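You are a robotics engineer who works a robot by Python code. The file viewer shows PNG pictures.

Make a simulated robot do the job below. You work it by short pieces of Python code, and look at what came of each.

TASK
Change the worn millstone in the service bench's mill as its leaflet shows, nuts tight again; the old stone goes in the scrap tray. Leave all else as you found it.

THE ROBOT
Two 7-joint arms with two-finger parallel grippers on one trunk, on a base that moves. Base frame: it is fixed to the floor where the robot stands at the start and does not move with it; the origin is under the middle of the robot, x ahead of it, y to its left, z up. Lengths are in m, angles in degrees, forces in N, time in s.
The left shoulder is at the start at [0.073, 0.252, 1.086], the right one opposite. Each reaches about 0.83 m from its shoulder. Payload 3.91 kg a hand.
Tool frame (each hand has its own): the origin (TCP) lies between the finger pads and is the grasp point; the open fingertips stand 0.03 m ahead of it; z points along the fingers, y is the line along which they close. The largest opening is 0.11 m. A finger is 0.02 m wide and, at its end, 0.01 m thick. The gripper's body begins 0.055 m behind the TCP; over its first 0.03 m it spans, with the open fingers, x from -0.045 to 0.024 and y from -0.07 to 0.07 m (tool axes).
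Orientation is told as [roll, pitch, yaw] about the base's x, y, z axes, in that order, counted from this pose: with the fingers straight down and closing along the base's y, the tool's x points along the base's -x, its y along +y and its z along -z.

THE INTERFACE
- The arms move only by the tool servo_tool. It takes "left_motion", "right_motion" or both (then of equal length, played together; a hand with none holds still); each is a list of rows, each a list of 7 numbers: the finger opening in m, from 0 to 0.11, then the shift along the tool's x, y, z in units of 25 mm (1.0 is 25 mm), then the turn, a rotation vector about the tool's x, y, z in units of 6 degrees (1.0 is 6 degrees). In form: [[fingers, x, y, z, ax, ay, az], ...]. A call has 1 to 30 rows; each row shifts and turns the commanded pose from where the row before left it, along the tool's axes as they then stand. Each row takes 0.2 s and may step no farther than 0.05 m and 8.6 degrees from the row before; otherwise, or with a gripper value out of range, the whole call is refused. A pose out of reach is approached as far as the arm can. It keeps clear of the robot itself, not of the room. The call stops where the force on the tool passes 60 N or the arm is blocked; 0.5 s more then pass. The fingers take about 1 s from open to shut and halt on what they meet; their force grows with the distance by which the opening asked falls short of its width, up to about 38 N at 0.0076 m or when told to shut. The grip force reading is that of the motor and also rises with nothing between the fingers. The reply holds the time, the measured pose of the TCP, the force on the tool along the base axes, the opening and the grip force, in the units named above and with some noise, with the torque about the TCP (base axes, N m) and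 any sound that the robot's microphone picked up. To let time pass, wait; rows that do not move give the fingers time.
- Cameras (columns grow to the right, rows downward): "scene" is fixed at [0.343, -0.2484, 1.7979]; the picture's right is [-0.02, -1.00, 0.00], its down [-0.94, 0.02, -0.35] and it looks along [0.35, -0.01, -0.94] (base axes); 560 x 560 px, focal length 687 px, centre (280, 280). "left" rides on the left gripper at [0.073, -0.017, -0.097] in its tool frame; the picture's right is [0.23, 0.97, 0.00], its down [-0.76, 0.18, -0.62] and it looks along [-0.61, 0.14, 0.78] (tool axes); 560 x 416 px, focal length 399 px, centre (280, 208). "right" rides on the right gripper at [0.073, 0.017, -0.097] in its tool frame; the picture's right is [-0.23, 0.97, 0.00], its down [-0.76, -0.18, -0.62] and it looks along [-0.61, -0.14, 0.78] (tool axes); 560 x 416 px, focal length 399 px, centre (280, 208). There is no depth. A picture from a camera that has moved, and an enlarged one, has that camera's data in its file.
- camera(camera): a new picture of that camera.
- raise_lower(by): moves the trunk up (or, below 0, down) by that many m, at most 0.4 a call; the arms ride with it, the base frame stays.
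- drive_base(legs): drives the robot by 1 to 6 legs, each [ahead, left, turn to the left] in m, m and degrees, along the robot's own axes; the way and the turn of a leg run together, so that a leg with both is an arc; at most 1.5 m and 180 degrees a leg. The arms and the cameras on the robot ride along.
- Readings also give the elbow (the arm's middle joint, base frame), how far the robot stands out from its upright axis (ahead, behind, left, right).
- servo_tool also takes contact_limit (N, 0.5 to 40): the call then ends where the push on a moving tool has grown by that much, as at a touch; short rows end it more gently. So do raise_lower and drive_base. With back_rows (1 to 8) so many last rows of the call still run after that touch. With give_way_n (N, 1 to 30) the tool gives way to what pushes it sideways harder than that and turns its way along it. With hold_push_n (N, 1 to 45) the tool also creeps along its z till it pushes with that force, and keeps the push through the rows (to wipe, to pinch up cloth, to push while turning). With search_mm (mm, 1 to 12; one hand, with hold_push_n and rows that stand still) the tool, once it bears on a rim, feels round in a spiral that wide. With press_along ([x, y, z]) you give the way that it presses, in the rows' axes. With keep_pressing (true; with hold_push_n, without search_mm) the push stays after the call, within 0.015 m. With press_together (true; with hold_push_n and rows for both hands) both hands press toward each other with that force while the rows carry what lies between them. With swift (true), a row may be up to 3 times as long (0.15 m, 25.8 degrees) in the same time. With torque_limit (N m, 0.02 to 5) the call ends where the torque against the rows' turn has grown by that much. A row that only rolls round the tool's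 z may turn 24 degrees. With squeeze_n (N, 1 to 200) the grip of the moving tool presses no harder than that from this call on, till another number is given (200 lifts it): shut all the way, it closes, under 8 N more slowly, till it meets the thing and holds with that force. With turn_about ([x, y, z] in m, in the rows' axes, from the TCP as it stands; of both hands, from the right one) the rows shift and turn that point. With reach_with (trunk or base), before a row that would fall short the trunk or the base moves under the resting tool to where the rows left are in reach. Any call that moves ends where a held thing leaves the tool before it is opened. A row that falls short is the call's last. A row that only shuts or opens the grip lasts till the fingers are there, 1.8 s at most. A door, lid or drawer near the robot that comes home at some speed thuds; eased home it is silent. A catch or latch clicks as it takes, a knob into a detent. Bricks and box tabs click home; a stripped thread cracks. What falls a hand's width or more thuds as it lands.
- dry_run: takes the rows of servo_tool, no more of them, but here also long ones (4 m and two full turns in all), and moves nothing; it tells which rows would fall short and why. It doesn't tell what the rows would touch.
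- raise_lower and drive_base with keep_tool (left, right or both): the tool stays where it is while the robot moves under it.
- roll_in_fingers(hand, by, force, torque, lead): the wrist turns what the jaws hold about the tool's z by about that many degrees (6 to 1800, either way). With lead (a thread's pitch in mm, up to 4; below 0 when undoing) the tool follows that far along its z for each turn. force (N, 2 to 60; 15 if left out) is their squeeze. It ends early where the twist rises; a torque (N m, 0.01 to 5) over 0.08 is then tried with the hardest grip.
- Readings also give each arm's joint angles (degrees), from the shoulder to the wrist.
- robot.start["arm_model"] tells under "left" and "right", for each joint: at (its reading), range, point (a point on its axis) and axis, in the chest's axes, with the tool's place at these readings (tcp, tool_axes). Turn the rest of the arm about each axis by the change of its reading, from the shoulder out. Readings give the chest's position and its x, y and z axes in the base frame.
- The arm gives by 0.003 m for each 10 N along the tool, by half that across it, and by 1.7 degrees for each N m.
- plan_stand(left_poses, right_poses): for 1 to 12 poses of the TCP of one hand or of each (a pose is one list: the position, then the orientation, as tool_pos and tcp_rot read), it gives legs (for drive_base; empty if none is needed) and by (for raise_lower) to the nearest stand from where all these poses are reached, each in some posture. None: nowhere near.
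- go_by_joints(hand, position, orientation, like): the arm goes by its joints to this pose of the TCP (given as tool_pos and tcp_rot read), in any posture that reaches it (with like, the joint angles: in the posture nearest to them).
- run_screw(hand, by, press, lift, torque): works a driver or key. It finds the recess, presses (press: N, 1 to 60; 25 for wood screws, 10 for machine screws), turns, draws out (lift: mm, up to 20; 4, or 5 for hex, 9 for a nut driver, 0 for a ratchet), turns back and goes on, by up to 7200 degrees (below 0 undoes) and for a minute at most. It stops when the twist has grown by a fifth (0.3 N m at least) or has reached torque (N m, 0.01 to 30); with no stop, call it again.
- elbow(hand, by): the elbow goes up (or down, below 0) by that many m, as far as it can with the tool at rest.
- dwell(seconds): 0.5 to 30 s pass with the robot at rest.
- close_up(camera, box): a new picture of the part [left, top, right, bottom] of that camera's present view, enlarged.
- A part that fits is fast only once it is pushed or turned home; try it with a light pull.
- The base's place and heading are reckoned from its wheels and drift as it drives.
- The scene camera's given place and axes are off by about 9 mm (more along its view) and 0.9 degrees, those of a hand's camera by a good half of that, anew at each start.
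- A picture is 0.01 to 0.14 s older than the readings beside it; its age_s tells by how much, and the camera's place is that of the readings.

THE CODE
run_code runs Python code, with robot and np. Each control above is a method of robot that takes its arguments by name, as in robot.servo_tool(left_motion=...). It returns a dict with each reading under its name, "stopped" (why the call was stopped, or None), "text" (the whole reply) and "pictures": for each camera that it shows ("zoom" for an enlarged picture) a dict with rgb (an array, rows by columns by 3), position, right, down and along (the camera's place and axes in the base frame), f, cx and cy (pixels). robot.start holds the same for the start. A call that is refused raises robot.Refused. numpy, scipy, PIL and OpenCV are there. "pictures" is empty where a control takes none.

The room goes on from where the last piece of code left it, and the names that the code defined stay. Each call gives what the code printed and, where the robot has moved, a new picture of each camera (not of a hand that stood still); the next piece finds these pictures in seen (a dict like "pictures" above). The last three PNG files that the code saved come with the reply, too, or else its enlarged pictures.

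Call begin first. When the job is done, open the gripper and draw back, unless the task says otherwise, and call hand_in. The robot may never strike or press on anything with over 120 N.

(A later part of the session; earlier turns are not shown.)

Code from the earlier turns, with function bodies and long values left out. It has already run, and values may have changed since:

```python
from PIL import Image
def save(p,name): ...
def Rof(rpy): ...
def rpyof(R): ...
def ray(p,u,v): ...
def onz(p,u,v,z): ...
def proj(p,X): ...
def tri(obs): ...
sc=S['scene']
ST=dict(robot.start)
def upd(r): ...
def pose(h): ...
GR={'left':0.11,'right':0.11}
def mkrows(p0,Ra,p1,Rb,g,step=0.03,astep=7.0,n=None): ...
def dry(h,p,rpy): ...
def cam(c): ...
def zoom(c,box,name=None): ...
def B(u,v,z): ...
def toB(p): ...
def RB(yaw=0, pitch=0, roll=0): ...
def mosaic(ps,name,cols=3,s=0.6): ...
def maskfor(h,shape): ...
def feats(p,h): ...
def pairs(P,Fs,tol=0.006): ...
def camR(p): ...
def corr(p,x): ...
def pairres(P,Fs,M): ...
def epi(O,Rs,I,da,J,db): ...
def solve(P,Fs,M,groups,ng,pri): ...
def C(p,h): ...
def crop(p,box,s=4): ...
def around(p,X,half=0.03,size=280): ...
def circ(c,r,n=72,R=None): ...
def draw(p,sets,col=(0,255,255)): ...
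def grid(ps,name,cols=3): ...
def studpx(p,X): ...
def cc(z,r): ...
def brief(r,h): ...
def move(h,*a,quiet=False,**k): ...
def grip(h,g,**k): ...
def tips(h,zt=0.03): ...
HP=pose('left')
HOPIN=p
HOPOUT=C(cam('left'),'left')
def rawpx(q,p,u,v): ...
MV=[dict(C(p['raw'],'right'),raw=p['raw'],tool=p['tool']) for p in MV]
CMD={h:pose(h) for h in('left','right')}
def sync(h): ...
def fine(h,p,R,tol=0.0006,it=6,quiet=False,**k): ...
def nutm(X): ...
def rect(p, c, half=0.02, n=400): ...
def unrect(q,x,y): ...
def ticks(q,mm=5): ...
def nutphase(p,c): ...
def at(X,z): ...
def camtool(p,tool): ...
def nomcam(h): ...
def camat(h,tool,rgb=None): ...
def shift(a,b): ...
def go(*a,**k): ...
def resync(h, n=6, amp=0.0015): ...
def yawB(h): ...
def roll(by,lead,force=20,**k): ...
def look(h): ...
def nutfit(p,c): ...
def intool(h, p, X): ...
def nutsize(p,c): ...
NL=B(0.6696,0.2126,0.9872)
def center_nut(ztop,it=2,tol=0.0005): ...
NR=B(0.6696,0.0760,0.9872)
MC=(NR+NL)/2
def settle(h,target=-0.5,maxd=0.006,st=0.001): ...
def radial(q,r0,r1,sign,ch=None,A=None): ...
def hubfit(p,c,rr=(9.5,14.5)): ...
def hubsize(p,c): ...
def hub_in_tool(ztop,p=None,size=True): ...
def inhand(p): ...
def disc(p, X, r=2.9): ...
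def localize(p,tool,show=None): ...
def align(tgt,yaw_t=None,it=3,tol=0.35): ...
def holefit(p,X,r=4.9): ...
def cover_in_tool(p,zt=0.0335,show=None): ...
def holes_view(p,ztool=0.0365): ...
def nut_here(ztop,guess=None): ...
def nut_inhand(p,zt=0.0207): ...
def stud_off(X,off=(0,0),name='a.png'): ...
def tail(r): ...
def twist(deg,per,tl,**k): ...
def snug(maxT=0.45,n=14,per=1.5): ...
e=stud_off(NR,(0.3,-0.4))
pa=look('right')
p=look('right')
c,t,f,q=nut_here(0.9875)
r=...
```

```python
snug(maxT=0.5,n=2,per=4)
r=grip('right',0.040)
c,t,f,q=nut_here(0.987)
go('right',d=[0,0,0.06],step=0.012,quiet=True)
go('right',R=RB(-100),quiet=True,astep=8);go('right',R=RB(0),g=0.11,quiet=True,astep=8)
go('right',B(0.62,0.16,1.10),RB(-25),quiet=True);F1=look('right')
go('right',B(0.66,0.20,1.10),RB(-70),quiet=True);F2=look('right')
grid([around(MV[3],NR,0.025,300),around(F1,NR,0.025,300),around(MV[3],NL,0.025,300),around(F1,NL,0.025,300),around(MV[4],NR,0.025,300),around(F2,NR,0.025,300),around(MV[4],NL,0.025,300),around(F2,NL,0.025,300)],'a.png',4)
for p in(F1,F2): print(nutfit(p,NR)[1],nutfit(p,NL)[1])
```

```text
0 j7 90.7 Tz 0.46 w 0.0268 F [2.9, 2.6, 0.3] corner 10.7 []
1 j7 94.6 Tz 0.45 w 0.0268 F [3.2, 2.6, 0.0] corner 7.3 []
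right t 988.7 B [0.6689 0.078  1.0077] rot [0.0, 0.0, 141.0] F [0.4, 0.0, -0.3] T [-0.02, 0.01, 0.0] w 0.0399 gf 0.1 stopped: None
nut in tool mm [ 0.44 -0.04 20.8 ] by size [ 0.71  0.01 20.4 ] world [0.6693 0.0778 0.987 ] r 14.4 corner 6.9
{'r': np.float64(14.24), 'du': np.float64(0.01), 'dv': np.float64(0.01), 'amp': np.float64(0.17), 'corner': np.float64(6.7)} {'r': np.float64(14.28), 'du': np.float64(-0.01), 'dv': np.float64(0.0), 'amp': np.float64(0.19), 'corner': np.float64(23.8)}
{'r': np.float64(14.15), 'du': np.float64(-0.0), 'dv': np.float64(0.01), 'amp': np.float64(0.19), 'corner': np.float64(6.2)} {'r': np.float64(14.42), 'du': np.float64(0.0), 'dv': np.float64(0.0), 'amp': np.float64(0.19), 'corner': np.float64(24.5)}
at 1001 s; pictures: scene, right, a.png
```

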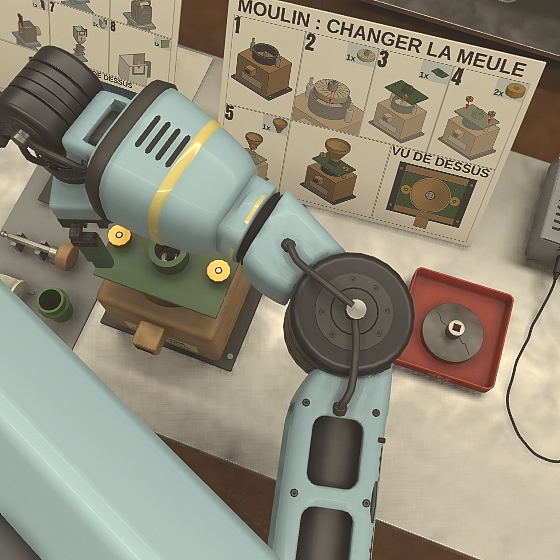

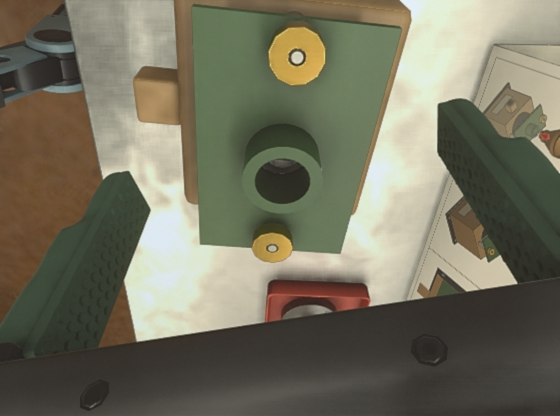

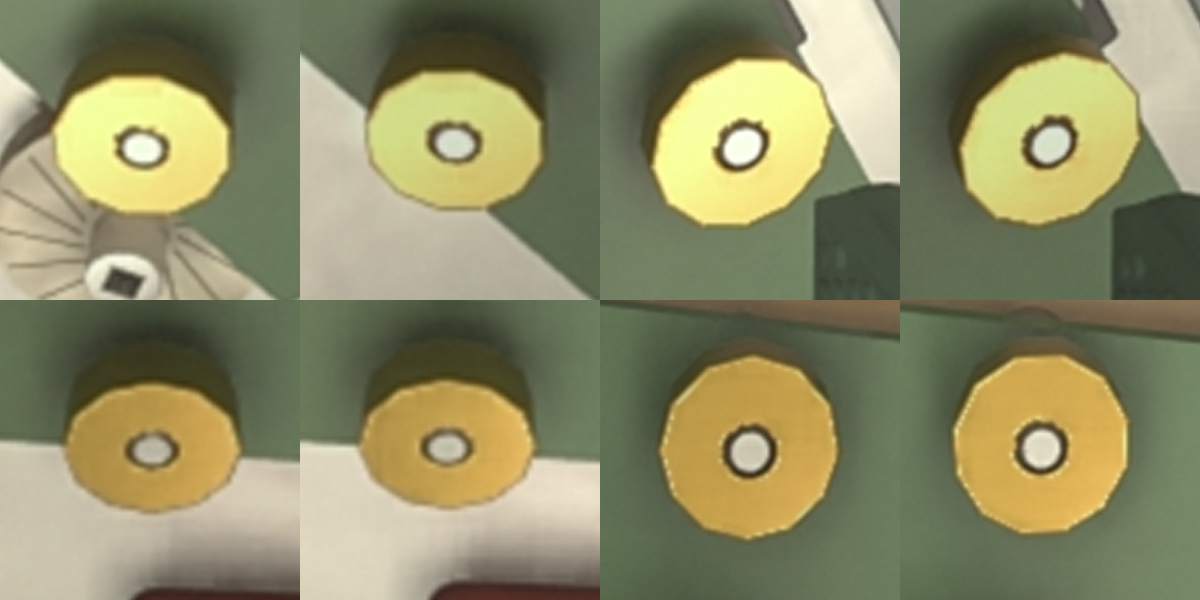

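```python
go('right',B(0.62,0.0,1.12),RB(0),quiet=True)
go('right',B(0.60,-0.08,1.08),RB(30),quiet=True)
for p,R in [(B(0.60,-0.06,1.02),RB(55,-20,35)),(B(0.58,-0.04,1.02),RB(45,-25,30))]:
    dry('right',p,rpyof(R))
print(toB(CMD['left'][0]),toB(pose('left')[0]),GR)
resync('left',6)
go('left',B(0.6685,0.198,1.21),RB(0),step=0.02,quiet=True)
r=go('left',B(0.6685,0.198,1.15),RB(0),step=0.008,contact_limit=4)
p=look('left')
grid([crop(HOPOUT,[0,0,440,280],2),crop(p,[0,0,440,280],2)],'a.png',1)
```

```text
every row is in reach
every row is in reach
[0.6395 0.4983 1.2311] [0.6399 0.4994 1.2301] {'left': 0.0, 'right': 0.11}
left t 1015.5 B [0.669  0.1992 1.1487] rot [-0.4, 0.0, -21.8] F [-0.2, -0.4, -1.3] T [0.05, -0.02, 0.03] w 0.0061 gf 22.4 stopped: None
at 1016 s; pictures: scene, right, left, a.png
```

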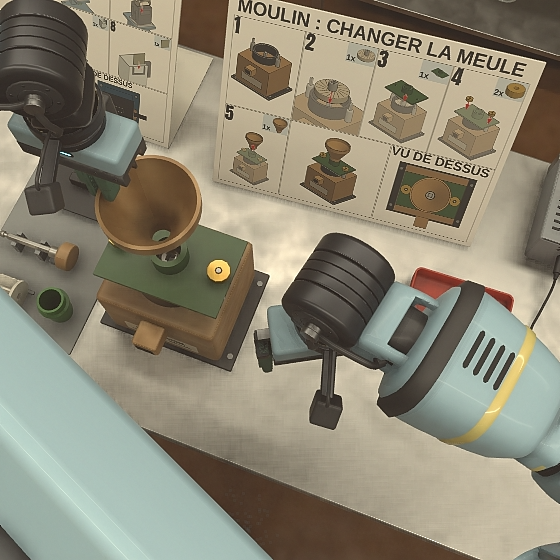

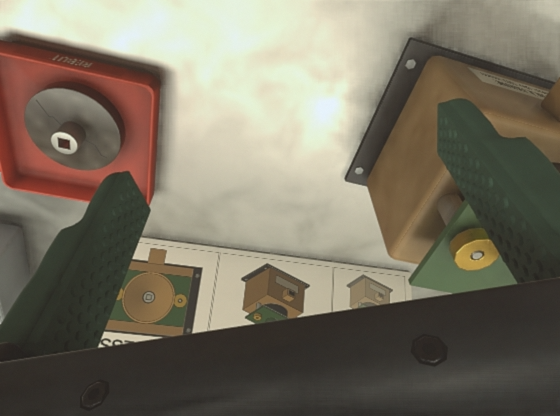

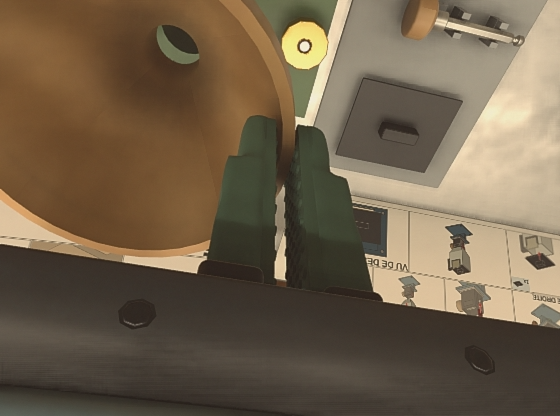

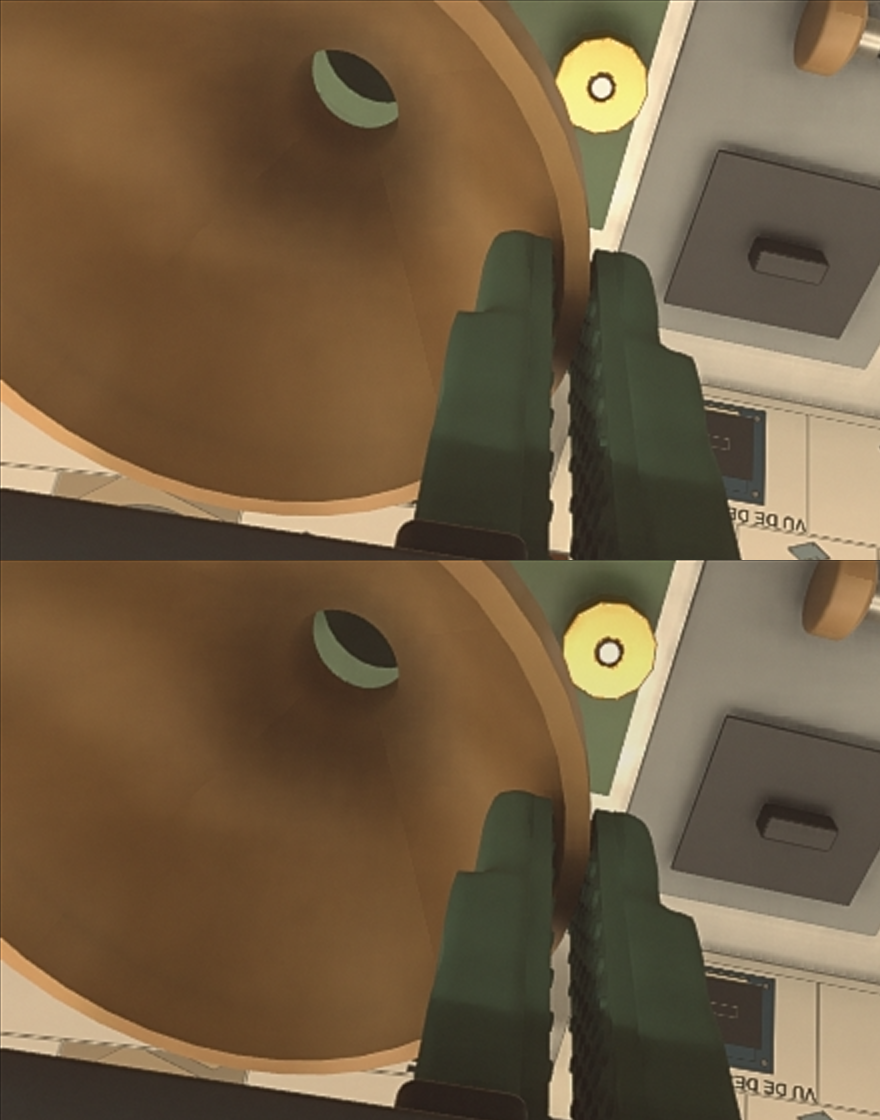

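```python
go('right',B(0.60,-0.06,1.03),RB(55,-20,35))
def left_off(p,tool):
    # where the spigot's end is, seen from the left stud (mm)
    q=camat('left',tool,p['rgb']);uv,rr,im=disc(q,NL);c=onz(q,*uv,NL[2])
    sp=tool[0]+tool[1]@np.array([0,-0.054,0.12]);return (toB(sp-c)[:2]*1000).round(2)
print('in',left_off(HOPIN,HP))
r=go('left',B(0.6685,0.1975,1.132),Rof([-0.1,-0.2,-21.7]),step=0.003,contact_limit=3)
p=look('left');print('now',left_off(p,(CMD['left'][0],pose('left')[1])),ST['left_tcp_rot'])
s=look('right');z=zoom('right',list(proj(s['raw'],at(MC,1.01))-60)+list(proj(s['raw'],at(MC,1.01))+60))
Image.fromarray(z['rgb'][::-1,::-1].copy()).save('a.png')
```

```text
right t 1018.0 B [ 0.5972 -0.0584  1.0302] rot [2.0, -39.3, 38.2] F [-0.4, -0.4, 0.1] T [-0.07, -0.01, 0.02] w 0.1098 gf 0.0 stopped: None
in [  1.   -69.29]
left t 1019.8 B [0.6705 0.197  1.1321] rot [-0.4, 0.0, -21.8] F [-0.3, -0.5, -0.6] T [0.04, -0.02, -0.01] w 0.0061 gf 22.8 stopped: None
now [  0.43 -70.05] [-0.4, 0.0, -21.8]
at 1021 s; pictures: scene, right, left, a.png
```

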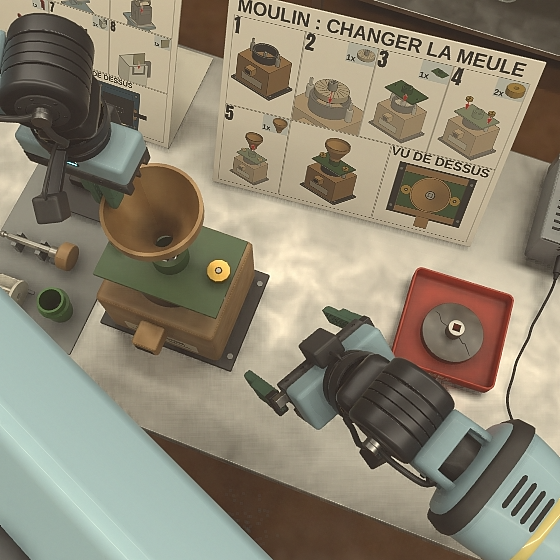

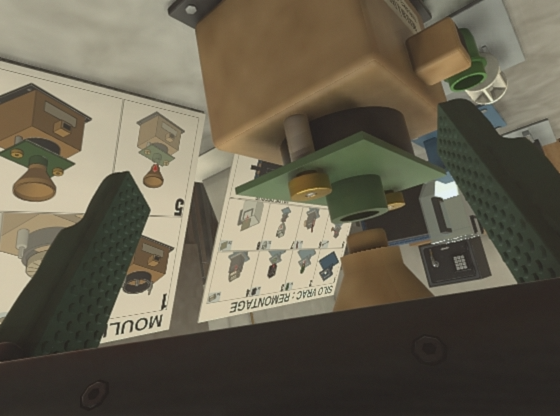

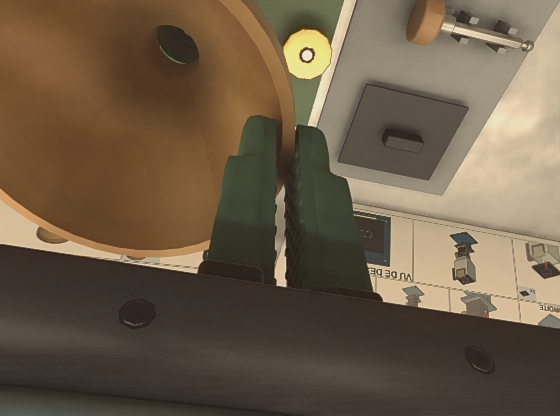

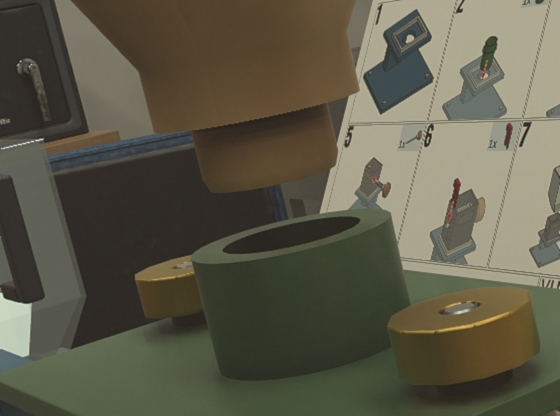

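```python
def side(name):
    s=look('right');c=proj(s['raw'],at(MC,1.01));z=zoom('right',list(c-60)+list(c+60))
    return dict(z,rgb=z['rgb'][::-1,::-1].copy())
r=go('left',d=[0,0,-0.012],step=0.002,contact_limit=3,blend=0)
p=look('left');o=left_off(p,(CMD['left'][0],pose('left')[1]));print('now',o);s1=side('')
e=np.array([0.7,-70.0])-o
if np.linalg.norm(e)>0.5:
    go('left',d=B(e[0],e[1],0)/1000*0.7,blend=0);p=look('left');print('now',left_off(p,(CMD['left'][0],pose('left')[1])))
r=go('left',d=[0,0,-0.022],step=0.001,contact_limit=3,blend=0)
p=look('left');print('now',left_off(p,(CMD['left'][0],pose('left')[1])));s2=side('')
grid([s1,s2],'a.png',2)
grid([crop(HOPIN,[0,0,440,280],2),crop(p,[0,0,440,280],2)],'b.png',1)
```

```text
left t 1022.4 B [0.6707 0.1972 1.1195] rot [-0.4, -0.1, -21.8] F [0.3, -0.5, -0.8] T [0.06, -0.01, 0.02] w 0.0061 gf 22.9 stopped: None
now [  0.75 -70.75]
left t 1023.9 B [0.6708 0.1972 1.1195] rot [-0.4, -0.1, -21.8] F [0.4, 0.5, -0.9] T [0.02, -0.01, -0.01] w 0.0061 gf 22.7 stopped: None
now [  0.72 -70.74]
left t 1028.9 B [0.6697 0.1989 1.1024] rot [-0.4, 0.0, -21.8] F [0.6, 0.4, -0.5] T [0.06, -0.01, 0.02] w 0.0061 gf 22.7 stopped: stopped in row 20 (left hand): the force on the tool changed by as much as was asked; the commanded pose now lies on the row's line, as far along as the tool got
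now [  0.74 -69.37]
at 1030 s; pictures: scene, left, a.png, b.png
```

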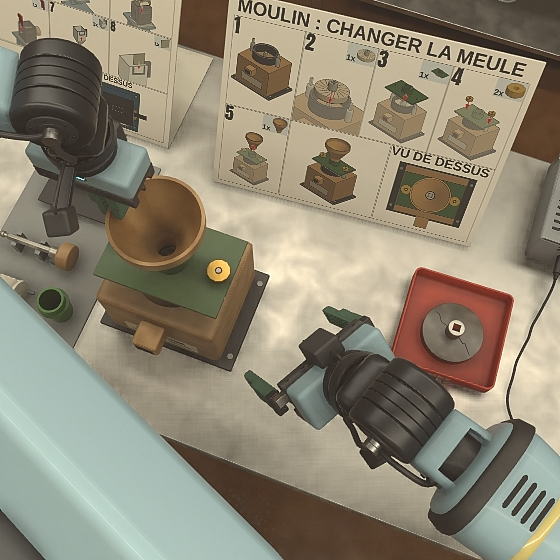

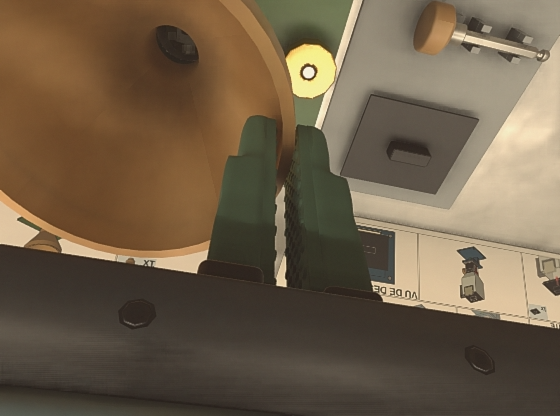

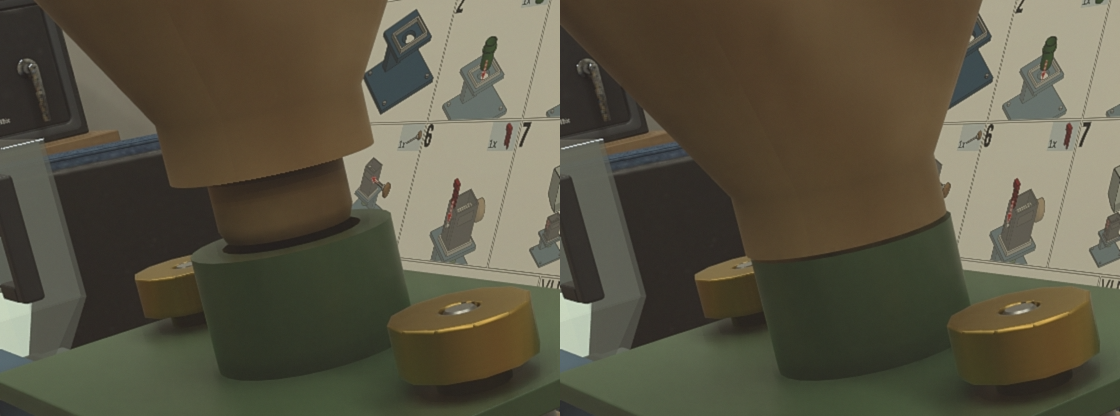

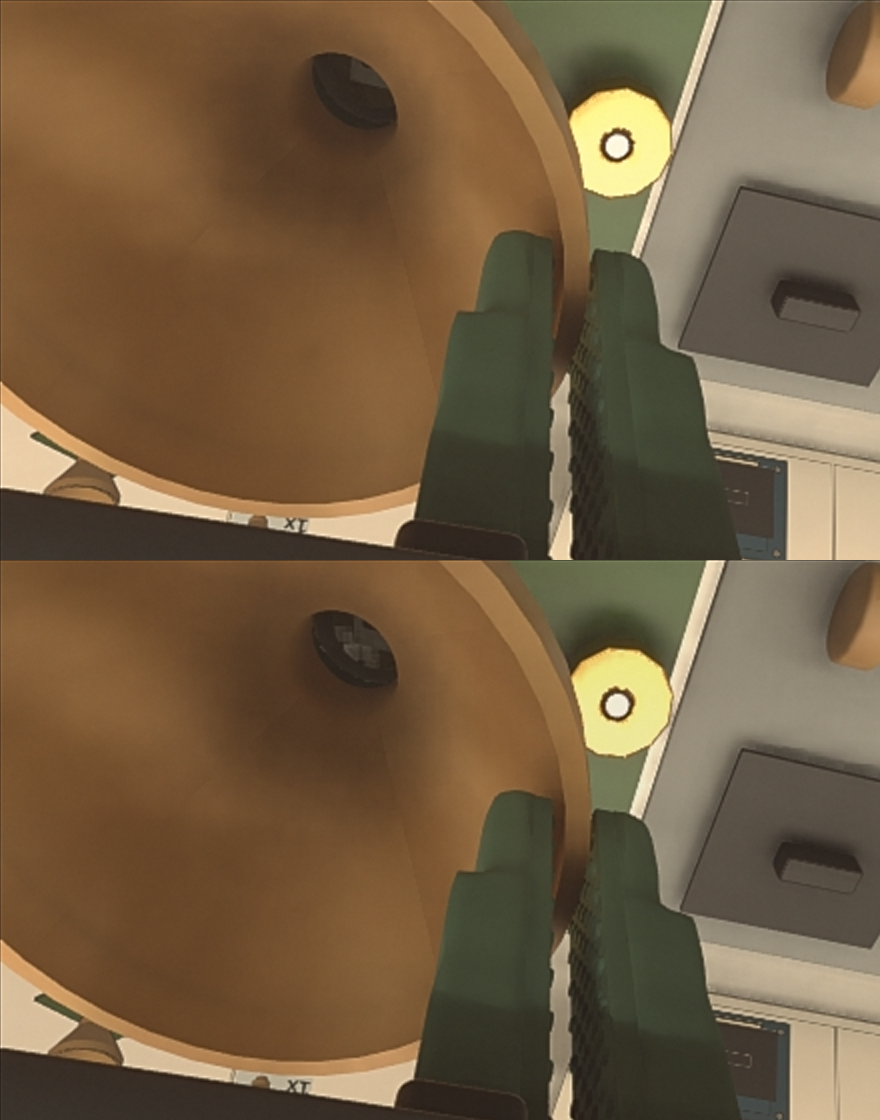

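```python
settle('left',target=1.0,maxd=0.003)
r=grip('left',0.030)
s1=side('')
r=go('left',d=[0,0,0.05],step=0.006,contact_limit=4)
s2=side('')
p=look('left')
grid([s1,s2],'a.png',2)
save(draw(p,[cc(1.0835,0.056),cc(1.0835,0.052)]),'b.png')
```

```text
settle 0.001 [0.25, -0.13, -0.51]
 settle 0.002 [0.11, 0.72, 2.27]
left t 1032.7 B [0.6694 0.1987 1.1008] rot [-0.3, -0.5, -21.8] F [-0.2, 0.7, 1.0] T [0.01, -0.01, 0.01] w 0.0299 gf 0.0 stopped: None
left t 1035.7 B [0.6703 0.1975 1.1508] rot [-0.3, -0.5, -21.8] F [-0.2, -0.6, -0.3] T [0.02, 0.02, 0.0] w 0.0299 gf 0.0 stopped: None
at 1037 s; pictures: scene, left, a.png, b.png
```

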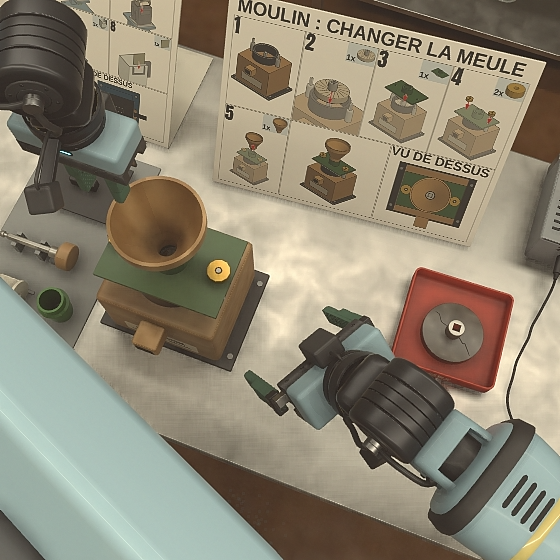

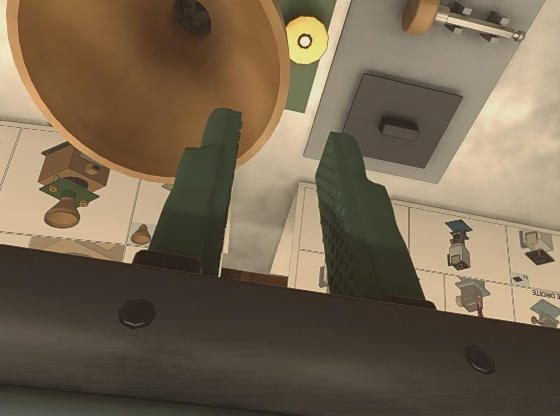

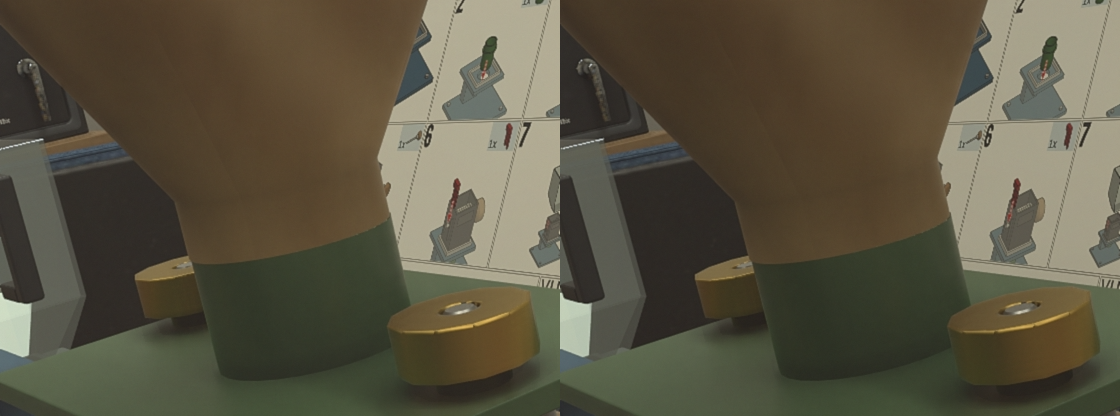

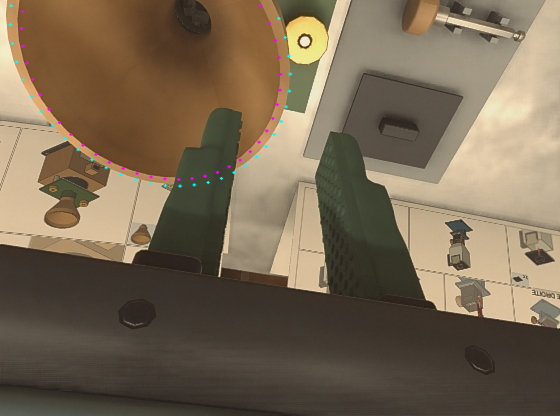

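```python
go('left',B(0.66,0.22,1.22),RB(0),quiet=True)
go('left',B(0.60,0.36,1.24),RB(0),g=0.11,quiet=True)
go('right',B(0.58,-0.12,1.12),RB(20),quiet=True)
go('right',B(0.58,-0.17,1.20),RB(0),g=0.11,quiet=True)
r=upd(robot.drive_base(legs=[[-0.25,0,0]]));print(r['stopped'],r['robot x, y, heading'],r['left_width'],r['right_width'])
upd(robot.dwell(seconds=2))
e=cam('scene')
a=np.asarray(sc['rgb']).astype(float);b=np.asarray(e['rgb']).astype(float)
d=np.clip(abs(a-b)*3,0,255).astype(np.uint8)
Image.fromarray(np.hstack([a.astype(np.uint8),b.astype(np.uint8),d])).save('a.png')
zoom('scene',[80,165,290,375],'b.png')
```

```text
None [0.0067, 0.0993, -21.3] 0.1097 0.1098
at 1048 s; pictures: scene, right, left, a.png, b.png
```

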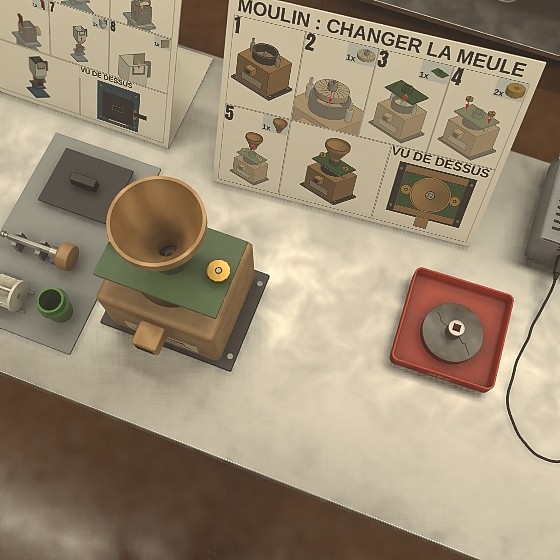

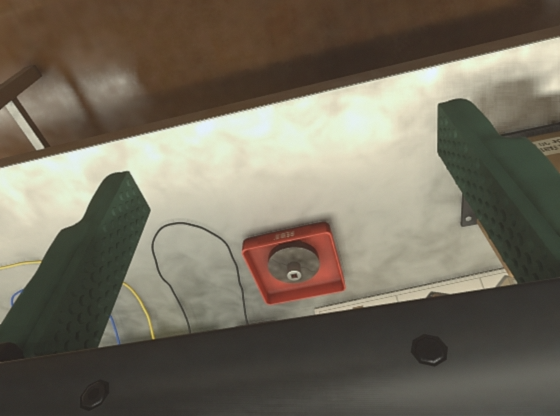

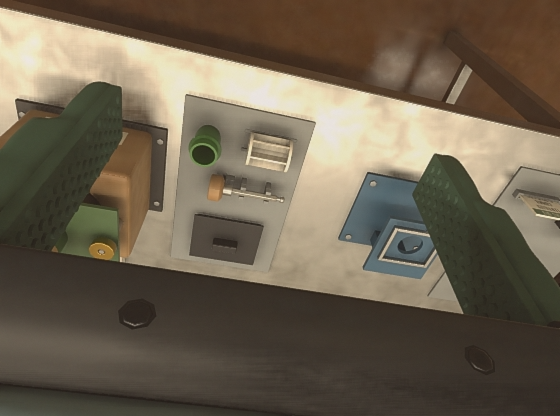

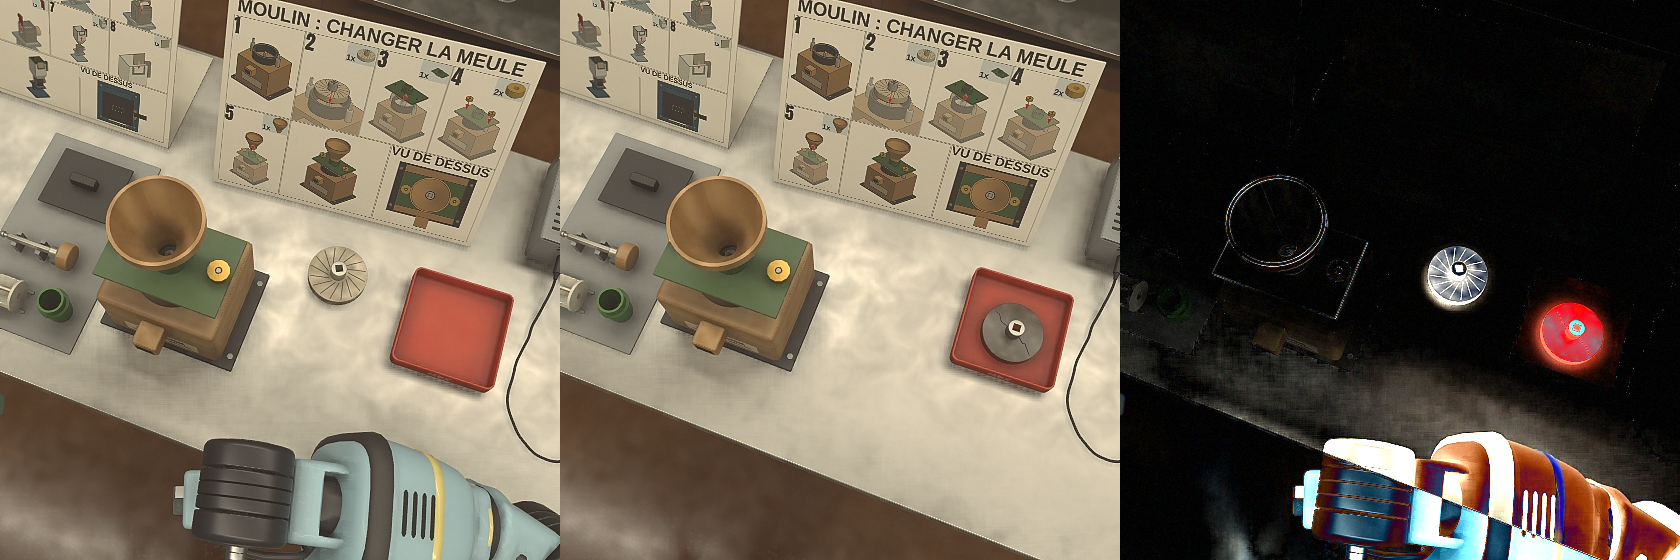

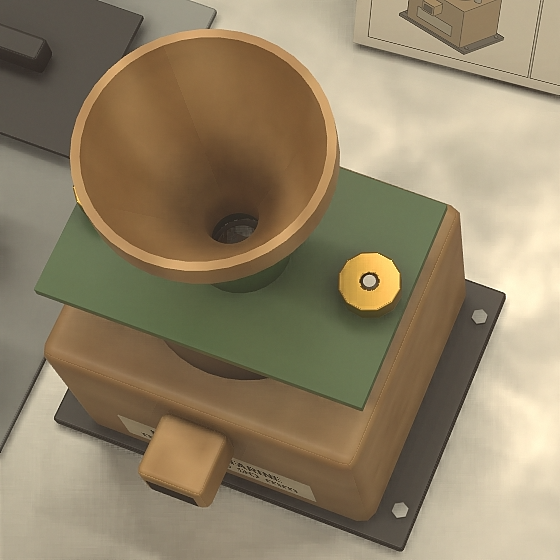

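Request:
hand_in()

```text
Handed in.
```

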